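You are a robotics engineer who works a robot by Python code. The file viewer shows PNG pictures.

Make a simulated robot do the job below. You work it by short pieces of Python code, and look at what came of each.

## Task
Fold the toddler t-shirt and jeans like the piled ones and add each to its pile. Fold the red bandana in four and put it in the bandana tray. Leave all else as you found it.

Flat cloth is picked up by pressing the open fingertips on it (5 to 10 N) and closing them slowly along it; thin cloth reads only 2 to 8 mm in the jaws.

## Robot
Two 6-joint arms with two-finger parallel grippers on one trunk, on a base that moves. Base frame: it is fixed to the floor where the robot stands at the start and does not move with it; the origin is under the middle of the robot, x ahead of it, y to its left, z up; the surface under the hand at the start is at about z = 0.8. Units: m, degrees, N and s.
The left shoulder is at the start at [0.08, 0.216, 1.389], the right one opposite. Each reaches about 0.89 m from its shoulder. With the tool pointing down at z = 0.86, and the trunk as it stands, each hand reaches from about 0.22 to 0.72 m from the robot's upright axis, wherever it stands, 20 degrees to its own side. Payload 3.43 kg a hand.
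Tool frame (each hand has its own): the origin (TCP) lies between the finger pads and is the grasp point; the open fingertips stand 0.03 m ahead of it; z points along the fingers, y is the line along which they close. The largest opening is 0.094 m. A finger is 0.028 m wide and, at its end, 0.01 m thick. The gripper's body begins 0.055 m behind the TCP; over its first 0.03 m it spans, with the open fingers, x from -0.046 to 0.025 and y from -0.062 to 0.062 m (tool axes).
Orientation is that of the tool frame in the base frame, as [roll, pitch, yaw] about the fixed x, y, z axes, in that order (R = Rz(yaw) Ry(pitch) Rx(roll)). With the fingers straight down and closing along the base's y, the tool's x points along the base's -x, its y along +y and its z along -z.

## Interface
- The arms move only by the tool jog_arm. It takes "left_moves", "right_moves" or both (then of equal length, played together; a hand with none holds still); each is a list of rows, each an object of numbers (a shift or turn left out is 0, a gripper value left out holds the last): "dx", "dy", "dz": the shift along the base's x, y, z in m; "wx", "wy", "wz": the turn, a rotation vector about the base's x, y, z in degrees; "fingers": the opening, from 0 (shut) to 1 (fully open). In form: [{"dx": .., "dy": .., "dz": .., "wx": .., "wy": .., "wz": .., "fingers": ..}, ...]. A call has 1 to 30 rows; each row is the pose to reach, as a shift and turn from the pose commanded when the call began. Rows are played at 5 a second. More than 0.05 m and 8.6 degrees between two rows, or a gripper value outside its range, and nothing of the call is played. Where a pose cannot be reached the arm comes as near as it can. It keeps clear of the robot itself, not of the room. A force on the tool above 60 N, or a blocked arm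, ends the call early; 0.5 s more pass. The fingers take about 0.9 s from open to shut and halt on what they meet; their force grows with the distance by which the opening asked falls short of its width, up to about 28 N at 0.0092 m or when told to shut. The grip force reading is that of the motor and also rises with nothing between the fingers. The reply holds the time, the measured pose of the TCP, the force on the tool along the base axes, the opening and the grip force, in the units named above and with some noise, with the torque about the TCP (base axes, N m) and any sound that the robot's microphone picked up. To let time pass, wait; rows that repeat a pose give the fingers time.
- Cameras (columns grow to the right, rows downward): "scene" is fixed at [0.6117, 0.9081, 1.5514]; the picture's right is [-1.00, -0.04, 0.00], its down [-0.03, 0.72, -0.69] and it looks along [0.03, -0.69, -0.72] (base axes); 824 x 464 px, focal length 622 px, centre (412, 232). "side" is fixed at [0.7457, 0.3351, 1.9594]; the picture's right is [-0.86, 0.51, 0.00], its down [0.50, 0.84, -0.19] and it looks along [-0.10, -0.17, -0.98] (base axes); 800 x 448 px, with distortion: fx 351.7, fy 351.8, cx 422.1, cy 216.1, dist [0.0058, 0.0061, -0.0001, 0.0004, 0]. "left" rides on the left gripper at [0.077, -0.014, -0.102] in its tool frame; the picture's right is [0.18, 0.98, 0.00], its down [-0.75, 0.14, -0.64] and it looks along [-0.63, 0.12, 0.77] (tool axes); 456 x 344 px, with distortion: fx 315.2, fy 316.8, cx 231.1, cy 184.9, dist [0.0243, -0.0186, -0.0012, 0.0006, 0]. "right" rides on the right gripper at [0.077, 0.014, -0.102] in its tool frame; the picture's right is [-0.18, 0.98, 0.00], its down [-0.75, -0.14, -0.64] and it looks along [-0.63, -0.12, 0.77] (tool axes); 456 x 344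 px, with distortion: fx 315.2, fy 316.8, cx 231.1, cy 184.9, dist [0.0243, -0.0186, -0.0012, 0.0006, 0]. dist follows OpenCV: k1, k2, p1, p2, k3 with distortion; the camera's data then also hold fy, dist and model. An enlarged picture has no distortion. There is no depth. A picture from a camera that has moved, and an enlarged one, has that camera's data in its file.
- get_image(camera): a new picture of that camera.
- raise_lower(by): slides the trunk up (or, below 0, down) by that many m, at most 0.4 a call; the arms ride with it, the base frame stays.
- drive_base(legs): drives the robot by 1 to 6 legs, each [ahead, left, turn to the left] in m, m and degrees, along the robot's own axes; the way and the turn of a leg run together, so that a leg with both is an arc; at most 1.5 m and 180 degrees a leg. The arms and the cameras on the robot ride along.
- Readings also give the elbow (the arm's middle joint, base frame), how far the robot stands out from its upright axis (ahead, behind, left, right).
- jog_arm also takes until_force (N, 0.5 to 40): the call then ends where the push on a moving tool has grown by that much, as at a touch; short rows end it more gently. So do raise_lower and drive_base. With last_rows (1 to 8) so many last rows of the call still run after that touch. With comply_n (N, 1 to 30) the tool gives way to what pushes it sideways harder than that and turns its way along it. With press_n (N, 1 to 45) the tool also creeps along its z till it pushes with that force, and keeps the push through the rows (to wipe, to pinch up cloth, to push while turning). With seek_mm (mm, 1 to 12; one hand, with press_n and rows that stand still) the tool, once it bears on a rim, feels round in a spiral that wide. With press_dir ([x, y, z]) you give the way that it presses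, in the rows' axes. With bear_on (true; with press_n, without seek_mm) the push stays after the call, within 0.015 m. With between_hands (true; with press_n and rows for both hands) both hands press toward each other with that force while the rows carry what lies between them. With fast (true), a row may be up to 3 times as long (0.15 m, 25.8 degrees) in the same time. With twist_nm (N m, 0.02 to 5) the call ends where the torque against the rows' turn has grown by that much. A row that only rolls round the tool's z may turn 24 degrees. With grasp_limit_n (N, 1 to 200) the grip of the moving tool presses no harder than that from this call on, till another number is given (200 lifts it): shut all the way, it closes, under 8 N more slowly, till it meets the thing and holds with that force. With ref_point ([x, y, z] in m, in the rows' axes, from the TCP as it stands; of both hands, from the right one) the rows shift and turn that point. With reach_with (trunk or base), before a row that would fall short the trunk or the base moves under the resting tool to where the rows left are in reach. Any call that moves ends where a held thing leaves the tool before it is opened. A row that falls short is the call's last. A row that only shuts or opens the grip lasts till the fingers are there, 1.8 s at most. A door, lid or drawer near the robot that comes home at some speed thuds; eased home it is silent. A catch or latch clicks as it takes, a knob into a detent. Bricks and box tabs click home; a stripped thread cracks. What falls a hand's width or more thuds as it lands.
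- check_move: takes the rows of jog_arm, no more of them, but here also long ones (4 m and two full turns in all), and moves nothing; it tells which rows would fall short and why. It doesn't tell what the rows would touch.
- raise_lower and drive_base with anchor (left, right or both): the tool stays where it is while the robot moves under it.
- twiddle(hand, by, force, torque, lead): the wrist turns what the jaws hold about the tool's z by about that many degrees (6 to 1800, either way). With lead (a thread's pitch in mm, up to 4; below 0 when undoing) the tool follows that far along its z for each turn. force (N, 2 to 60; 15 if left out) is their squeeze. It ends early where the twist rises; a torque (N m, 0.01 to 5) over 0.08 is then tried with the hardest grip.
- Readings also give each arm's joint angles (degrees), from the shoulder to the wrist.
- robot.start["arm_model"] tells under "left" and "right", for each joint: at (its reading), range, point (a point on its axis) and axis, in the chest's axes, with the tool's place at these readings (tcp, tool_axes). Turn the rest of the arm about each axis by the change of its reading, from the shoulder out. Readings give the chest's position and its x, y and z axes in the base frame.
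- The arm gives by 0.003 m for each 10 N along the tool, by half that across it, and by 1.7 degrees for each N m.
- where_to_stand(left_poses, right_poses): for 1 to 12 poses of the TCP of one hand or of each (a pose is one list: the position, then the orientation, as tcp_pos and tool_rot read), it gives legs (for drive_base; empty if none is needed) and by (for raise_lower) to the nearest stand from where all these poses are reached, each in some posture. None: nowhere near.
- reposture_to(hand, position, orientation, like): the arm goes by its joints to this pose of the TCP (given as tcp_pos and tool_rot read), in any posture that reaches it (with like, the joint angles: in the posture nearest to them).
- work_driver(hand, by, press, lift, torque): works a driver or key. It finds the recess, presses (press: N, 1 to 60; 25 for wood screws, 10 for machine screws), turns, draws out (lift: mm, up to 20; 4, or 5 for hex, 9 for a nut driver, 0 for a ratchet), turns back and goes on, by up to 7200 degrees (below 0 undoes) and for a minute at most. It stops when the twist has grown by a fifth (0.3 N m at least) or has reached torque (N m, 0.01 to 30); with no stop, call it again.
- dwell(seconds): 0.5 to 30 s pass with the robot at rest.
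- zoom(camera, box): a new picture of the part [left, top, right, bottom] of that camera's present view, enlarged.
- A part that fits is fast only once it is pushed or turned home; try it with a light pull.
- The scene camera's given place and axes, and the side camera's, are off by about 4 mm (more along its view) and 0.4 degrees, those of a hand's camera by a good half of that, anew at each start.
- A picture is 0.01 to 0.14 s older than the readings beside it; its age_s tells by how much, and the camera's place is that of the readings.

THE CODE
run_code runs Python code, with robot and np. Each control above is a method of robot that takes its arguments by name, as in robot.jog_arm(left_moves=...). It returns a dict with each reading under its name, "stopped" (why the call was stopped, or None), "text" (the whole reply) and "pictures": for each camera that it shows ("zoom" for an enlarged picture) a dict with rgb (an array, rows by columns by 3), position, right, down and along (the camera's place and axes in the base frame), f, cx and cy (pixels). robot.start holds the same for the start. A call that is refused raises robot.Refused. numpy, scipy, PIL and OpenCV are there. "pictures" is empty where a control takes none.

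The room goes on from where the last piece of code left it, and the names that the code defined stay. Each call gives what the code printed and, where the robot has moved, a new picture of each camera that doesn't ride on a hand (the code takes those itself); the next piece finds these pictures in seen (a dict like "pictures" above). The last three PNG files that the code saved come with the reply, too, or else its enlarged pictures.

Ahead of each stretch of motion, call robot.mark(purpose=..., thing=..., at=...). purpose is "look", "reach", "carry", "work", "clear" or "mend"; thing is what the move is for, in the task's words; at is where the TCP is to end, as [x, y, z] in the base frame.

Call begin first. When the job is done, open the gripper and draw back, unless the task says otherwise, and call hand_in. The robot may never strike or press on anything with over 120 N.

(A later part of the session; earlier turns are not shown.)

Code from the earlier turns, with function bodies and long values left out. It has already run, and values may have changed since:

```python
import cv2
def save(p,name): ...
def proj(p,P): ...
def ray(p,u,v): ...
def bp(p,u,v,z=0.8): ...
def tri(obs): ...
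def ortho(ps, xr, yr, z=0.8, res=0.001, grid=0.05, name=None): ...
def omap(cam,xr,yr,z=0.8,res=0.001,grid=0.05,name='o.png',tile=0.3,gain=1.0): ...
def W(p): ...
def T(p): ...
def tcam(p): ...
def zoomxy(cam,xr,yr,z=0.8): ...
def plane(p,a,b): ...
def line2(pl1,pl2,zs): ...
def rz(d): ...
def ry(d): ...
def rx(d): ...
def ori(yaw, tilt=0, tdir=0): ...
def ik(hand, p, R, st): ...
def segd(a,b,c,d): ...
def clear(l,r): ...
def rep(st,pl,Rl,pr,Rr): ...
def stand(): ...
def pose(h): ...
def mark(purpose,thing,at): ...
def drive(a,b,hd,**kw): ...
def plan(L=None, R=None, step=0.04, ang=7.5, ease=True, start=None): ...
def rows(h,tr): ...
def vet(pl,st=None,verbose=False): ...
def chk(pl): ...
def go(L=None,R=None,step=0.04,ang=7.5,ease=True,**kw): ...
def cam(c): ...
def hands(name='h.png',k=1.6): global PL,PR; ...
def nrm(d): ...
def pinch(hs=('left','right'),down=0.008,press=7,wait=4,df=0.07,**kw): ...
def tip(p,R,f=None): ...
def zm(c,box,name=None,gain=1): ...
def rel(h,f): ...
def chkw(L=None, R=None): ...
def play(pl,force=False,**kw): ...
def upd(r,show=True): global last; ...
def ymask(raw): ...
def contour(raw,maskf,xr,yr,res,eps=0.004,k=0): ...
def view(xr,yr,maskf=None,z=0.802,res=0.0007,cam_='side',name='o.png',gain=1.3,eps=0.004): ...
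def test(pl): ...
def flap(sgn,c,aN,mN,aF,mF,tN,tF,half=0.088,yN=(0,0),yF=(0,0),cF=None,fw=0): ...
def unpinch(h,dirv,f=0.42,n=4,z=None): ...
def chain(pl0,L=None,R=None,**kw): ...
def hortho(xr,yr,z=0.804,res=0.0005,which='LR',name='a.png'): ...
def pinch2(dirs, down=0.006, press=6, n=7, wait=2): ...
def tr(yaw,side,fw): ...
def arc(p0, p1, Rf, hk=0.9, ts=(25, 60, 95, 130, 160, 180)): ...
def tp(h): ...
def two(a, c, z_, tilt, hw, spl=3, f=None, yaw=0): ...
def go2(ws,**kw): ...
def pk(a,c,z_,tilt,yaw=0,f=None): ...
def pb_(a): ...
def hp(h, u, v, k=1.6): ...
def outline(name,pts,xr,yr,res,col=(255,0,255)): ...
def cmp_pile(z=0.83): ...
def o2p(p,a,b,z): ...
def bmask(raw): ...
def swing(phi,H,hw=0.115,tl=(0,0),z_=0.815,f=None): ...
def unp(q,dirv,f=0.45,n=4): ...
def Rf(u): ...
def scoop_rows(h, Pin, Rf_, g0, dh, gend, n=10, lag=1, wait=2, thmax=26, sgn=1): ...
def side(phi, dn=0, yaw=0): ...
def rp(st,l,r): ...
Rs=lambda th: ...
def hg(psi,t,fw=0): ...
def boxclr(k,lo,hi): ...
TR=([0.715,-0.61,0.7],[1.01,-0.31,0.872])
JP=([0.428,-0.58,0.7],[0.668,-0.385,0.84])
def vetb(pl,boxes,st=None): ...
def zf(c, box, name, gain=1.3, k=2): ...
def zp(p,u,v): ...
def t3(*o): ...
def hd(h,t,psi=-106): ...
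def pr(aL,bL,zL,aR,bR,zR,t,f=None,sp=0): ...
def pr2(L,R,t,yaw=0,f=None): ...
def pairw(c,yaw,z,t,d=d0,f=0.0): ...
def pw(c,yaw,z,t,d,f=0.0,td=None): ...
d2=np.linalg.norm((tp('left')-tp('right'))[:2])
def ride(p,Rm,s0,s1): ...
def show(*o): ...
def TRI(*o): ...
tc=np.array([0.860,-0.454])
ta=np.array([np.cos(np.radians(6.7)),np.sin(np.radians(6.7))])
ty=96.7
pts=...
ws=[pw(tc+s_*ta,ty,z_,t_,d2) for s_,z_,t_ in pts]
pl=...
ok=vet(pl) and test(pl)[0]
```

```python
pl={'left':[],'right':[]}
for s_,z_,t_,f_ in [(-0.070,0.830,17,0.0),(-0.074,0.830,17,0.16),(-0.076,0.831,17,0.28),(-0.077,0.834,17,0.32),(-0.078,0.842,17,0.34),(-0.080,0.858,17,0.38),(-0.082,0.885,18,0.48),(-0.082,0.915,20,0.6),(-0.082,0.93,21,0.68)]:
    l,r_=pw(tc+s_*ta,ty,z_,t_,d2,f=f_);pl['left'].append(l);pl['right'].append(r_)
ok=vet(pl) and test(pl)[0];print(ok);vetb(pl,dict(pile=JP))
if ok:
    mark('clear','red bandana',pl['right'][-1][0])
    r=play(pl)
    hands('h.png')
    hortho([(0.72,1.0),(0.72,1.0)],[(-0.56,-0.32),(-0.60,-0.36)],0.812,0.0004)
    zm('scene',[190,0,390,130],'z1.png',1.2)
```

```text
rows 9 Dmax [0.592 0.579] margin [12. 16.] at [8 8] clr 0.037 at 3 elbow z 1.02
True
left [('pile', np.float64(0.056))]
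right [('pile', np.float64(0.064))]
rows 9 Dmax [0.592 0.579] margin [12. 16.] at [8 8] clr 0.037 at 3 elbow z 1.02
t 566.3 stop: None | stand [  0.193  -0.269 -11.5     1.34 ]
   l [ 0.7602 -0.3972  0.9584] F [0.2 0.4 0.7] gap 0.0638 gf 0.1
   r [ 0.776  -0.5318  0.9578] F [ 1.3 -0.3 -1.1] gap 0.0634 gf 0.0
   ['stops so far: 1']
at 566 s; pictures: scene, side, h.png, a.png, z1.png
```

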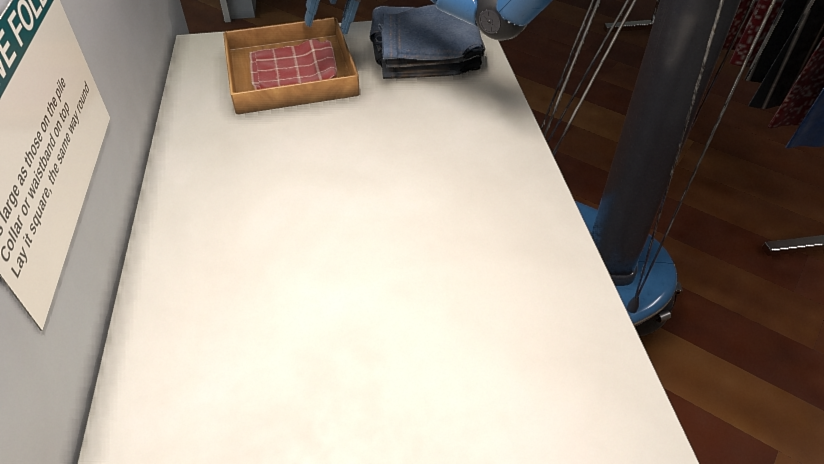

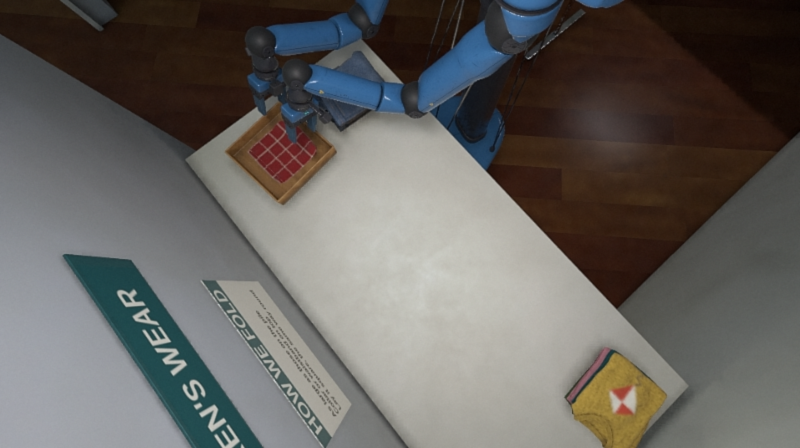

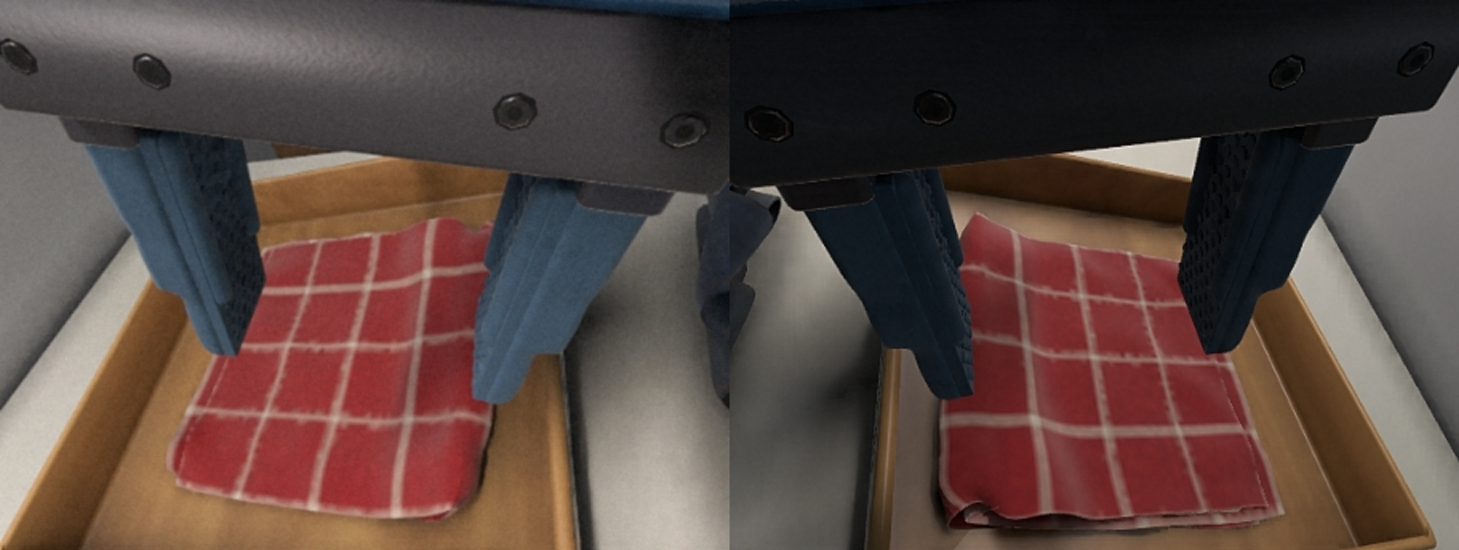

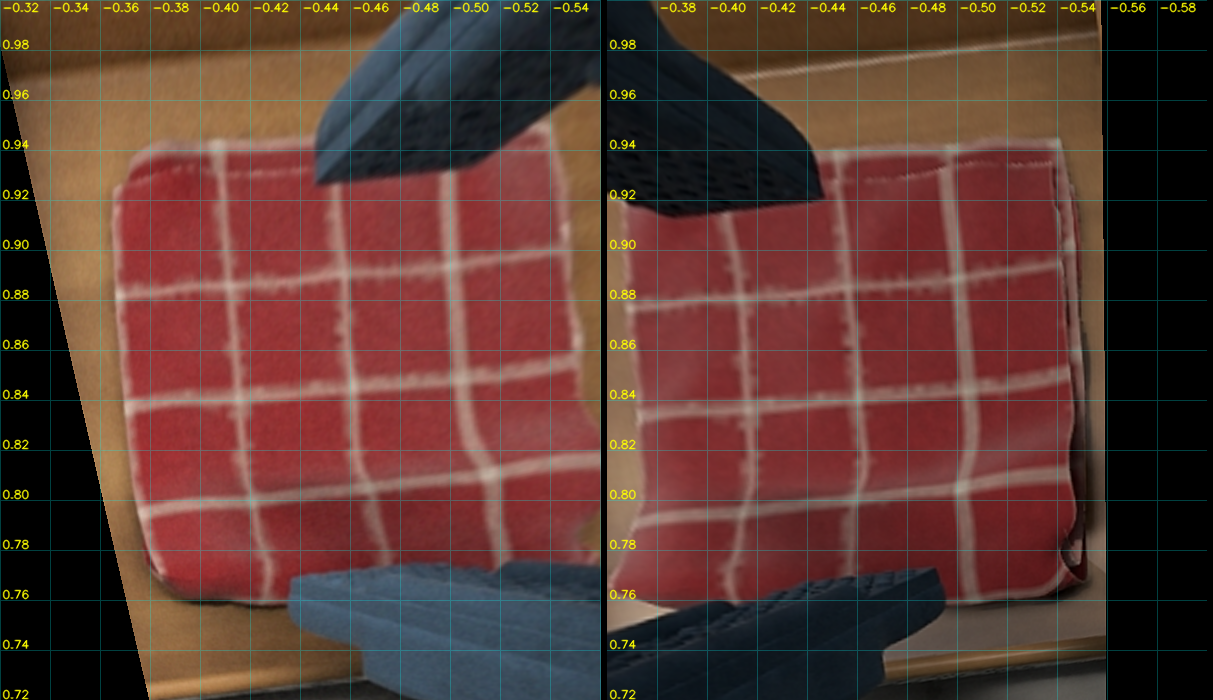

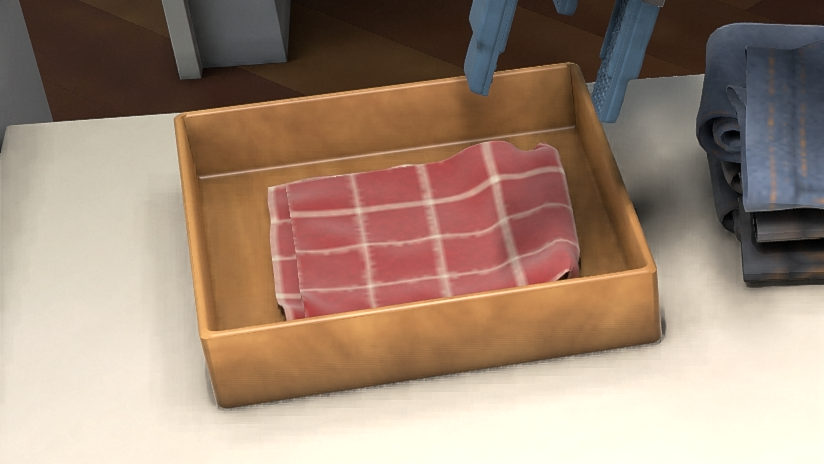

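```python
b_=zf('right',(120,250,360,344),'z1.png',2.2,2)
zm('scene',[355,0,505,95],'z2.png',1.3)
zm('side',[540,330,700,448],'z3.png',1.5)
```

```text
at 566 s; pictures: z1.png, z2.png, z3.png
```

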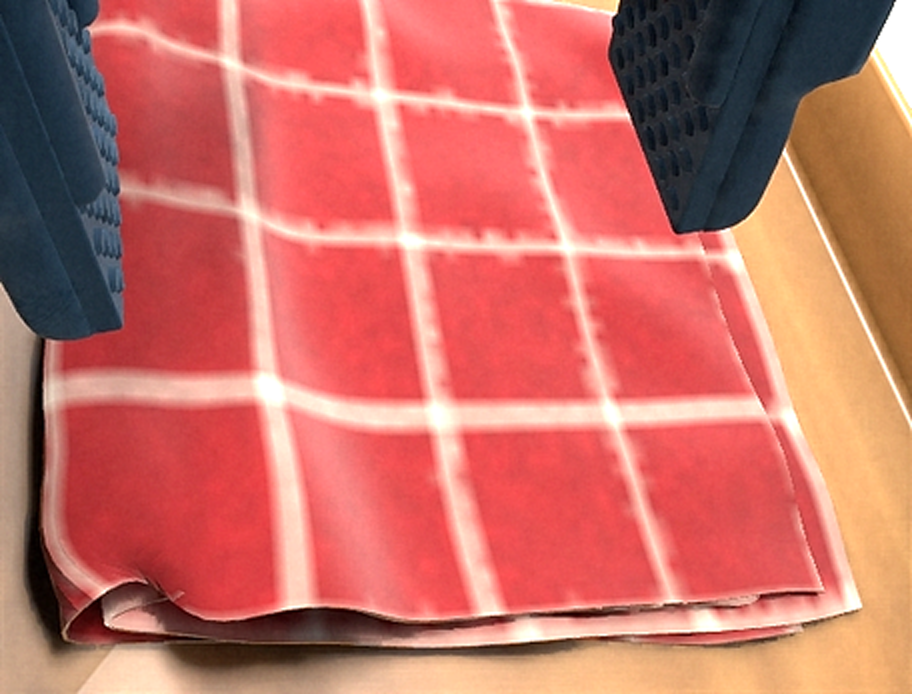

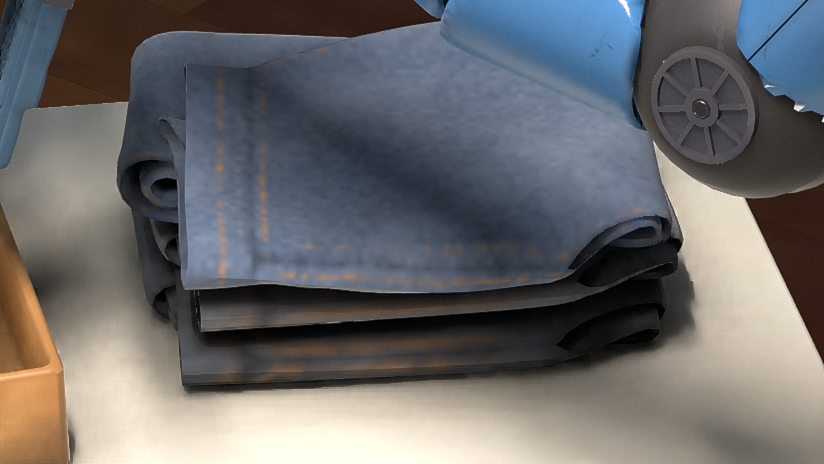

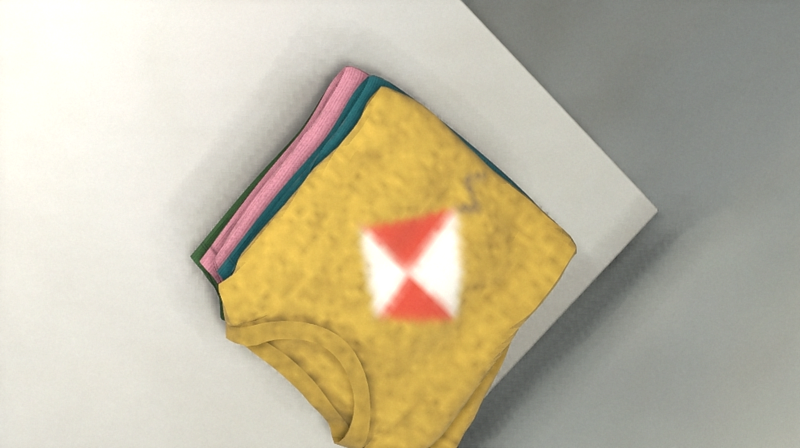

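```python
L=[tip([0.765,-0.36,1.0],ori(-88,34,-5),0.9),tip([0.74,-0.22,1.10],ori(-97,52,-8),1.0)]
R=[tip([0.78,-0.53,1.0],ori(92,34,-5),0.9),tip([0.735,-0.50,1.10],ori(83,52,-8),1.0)]
pl=plan(L,R,step=0.035);ok=vet(pl) and test(pl)[0];print(ok);vetb(pl,dict(pile=JP,tray=TR))
if ok:
    mark('clear','red bandana',R[-1][0])
    r=play(pl)
    zm('scene',[200,0,510,130],'z1.png',1.1)
    zm('side',[190,30,420,220],'z2.png',1.5)
```

```text
rows 9 Dmax [0.516 0.499] margin [ 4. 13.] at [8 8] clr 0.044 at 0 elbow z 0.99
True
left [('pile', np.float64(0.131)), ('tray', np.float64(0.063))]
right [('pile', np.float64(0.117)), ('tray', np.float64(0.062))]
rows 9 Dmax [0.516 0.499] margin [ 4. 13.] at [8 8] clr 0.044 at 0 elbow z 0.99
t 568.5 stop: None | stand [  0.193  -0.269 -11.5     1.34 ]
   l [ 0.7167 -0.2171  1.1186] F [-0.2  0.4  0.6] gap 0.0934 gf 0.0
   r [ 0.7112 -0.4971  1.1188] F [ 3.3 -3.   0. ] gap 0.0914 gf 0.1
   ['stops so far: 1']
at 568 s; pictures: scene, side, z1.png, z2.png
```

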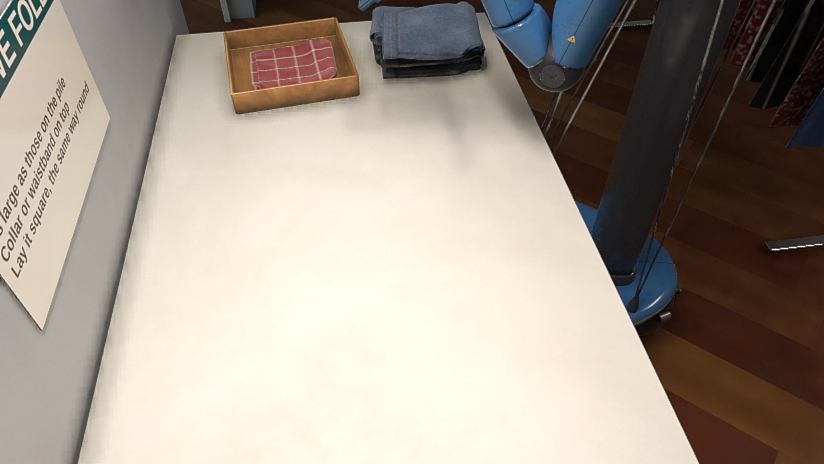

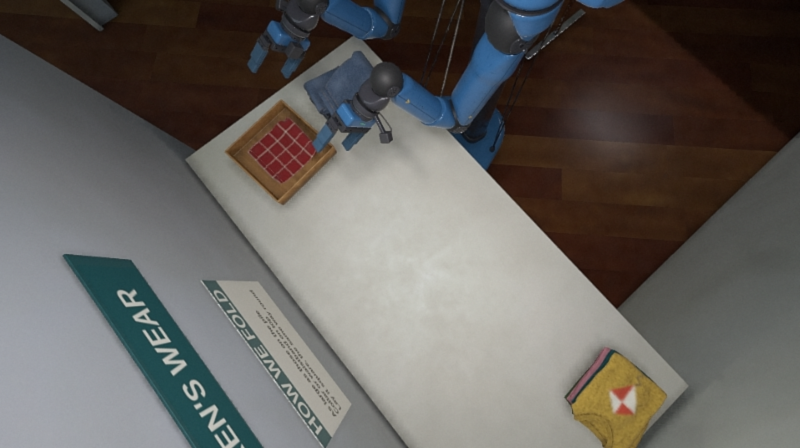

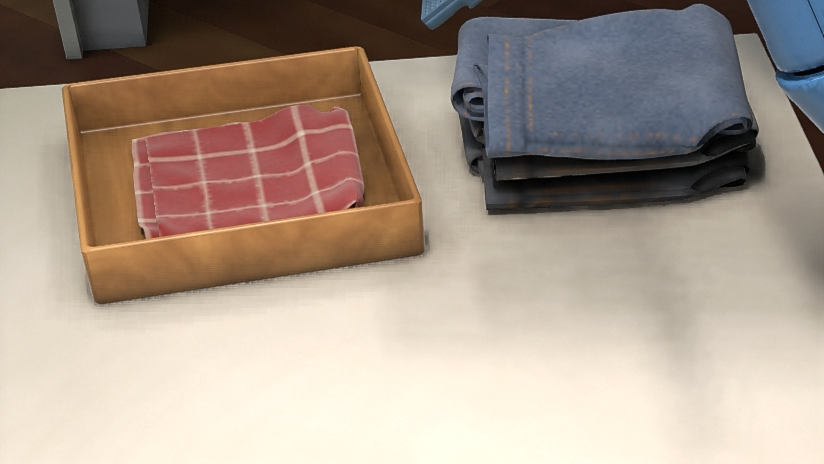

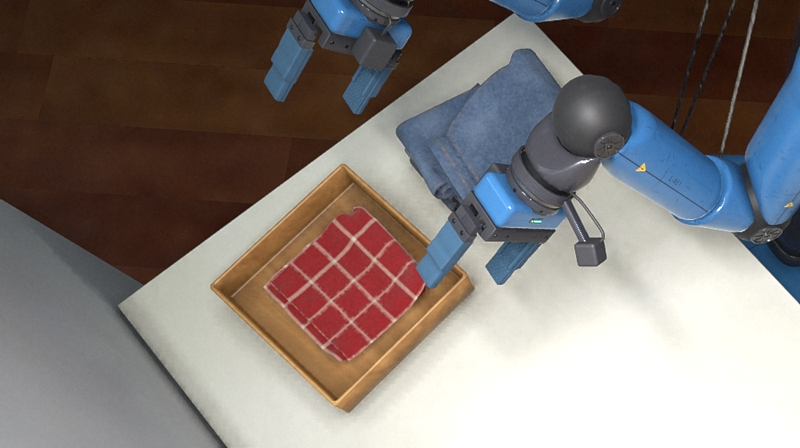

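```python
s0_=robot.start['pictures']['side']['rgb'];s1_=cam('side')['rgb']
c0_=robot.start['pictures']['scene']['rgb'];c1_=cam('scene')['rgb']
up=lambda x,k:cv2.resize(x,None,fx=k,fy=k,interpolation=cv2.INTER_CUBIC)
save(np.vstack([up(c0_[0:130,200:510],3),up(c1_[0:130,200:510],3)]),'z1.png')
save(np.clip(np.hstack([up(s0_[320:448,540:700],4),up(s1_[320:448,540:700],4)]).astype(float)*1.4,0,255).astype(np.uint8),'z2.png')
```

```text
at 568 s; pictures: z1.png, z2.png
```

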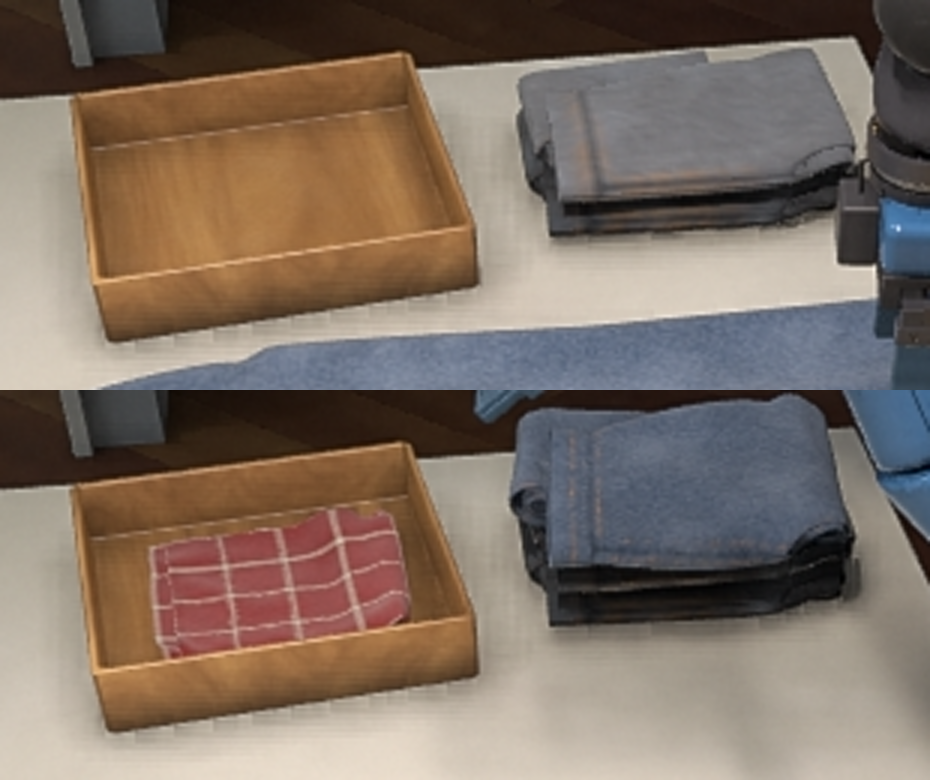

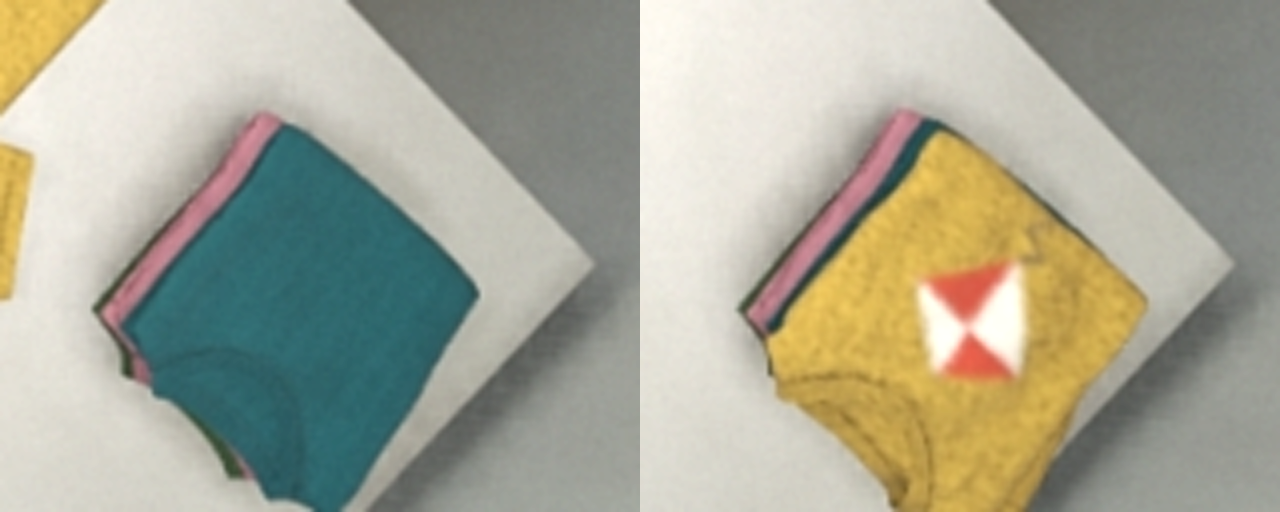

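Request:
hand_in()

```text
Handed in.
```

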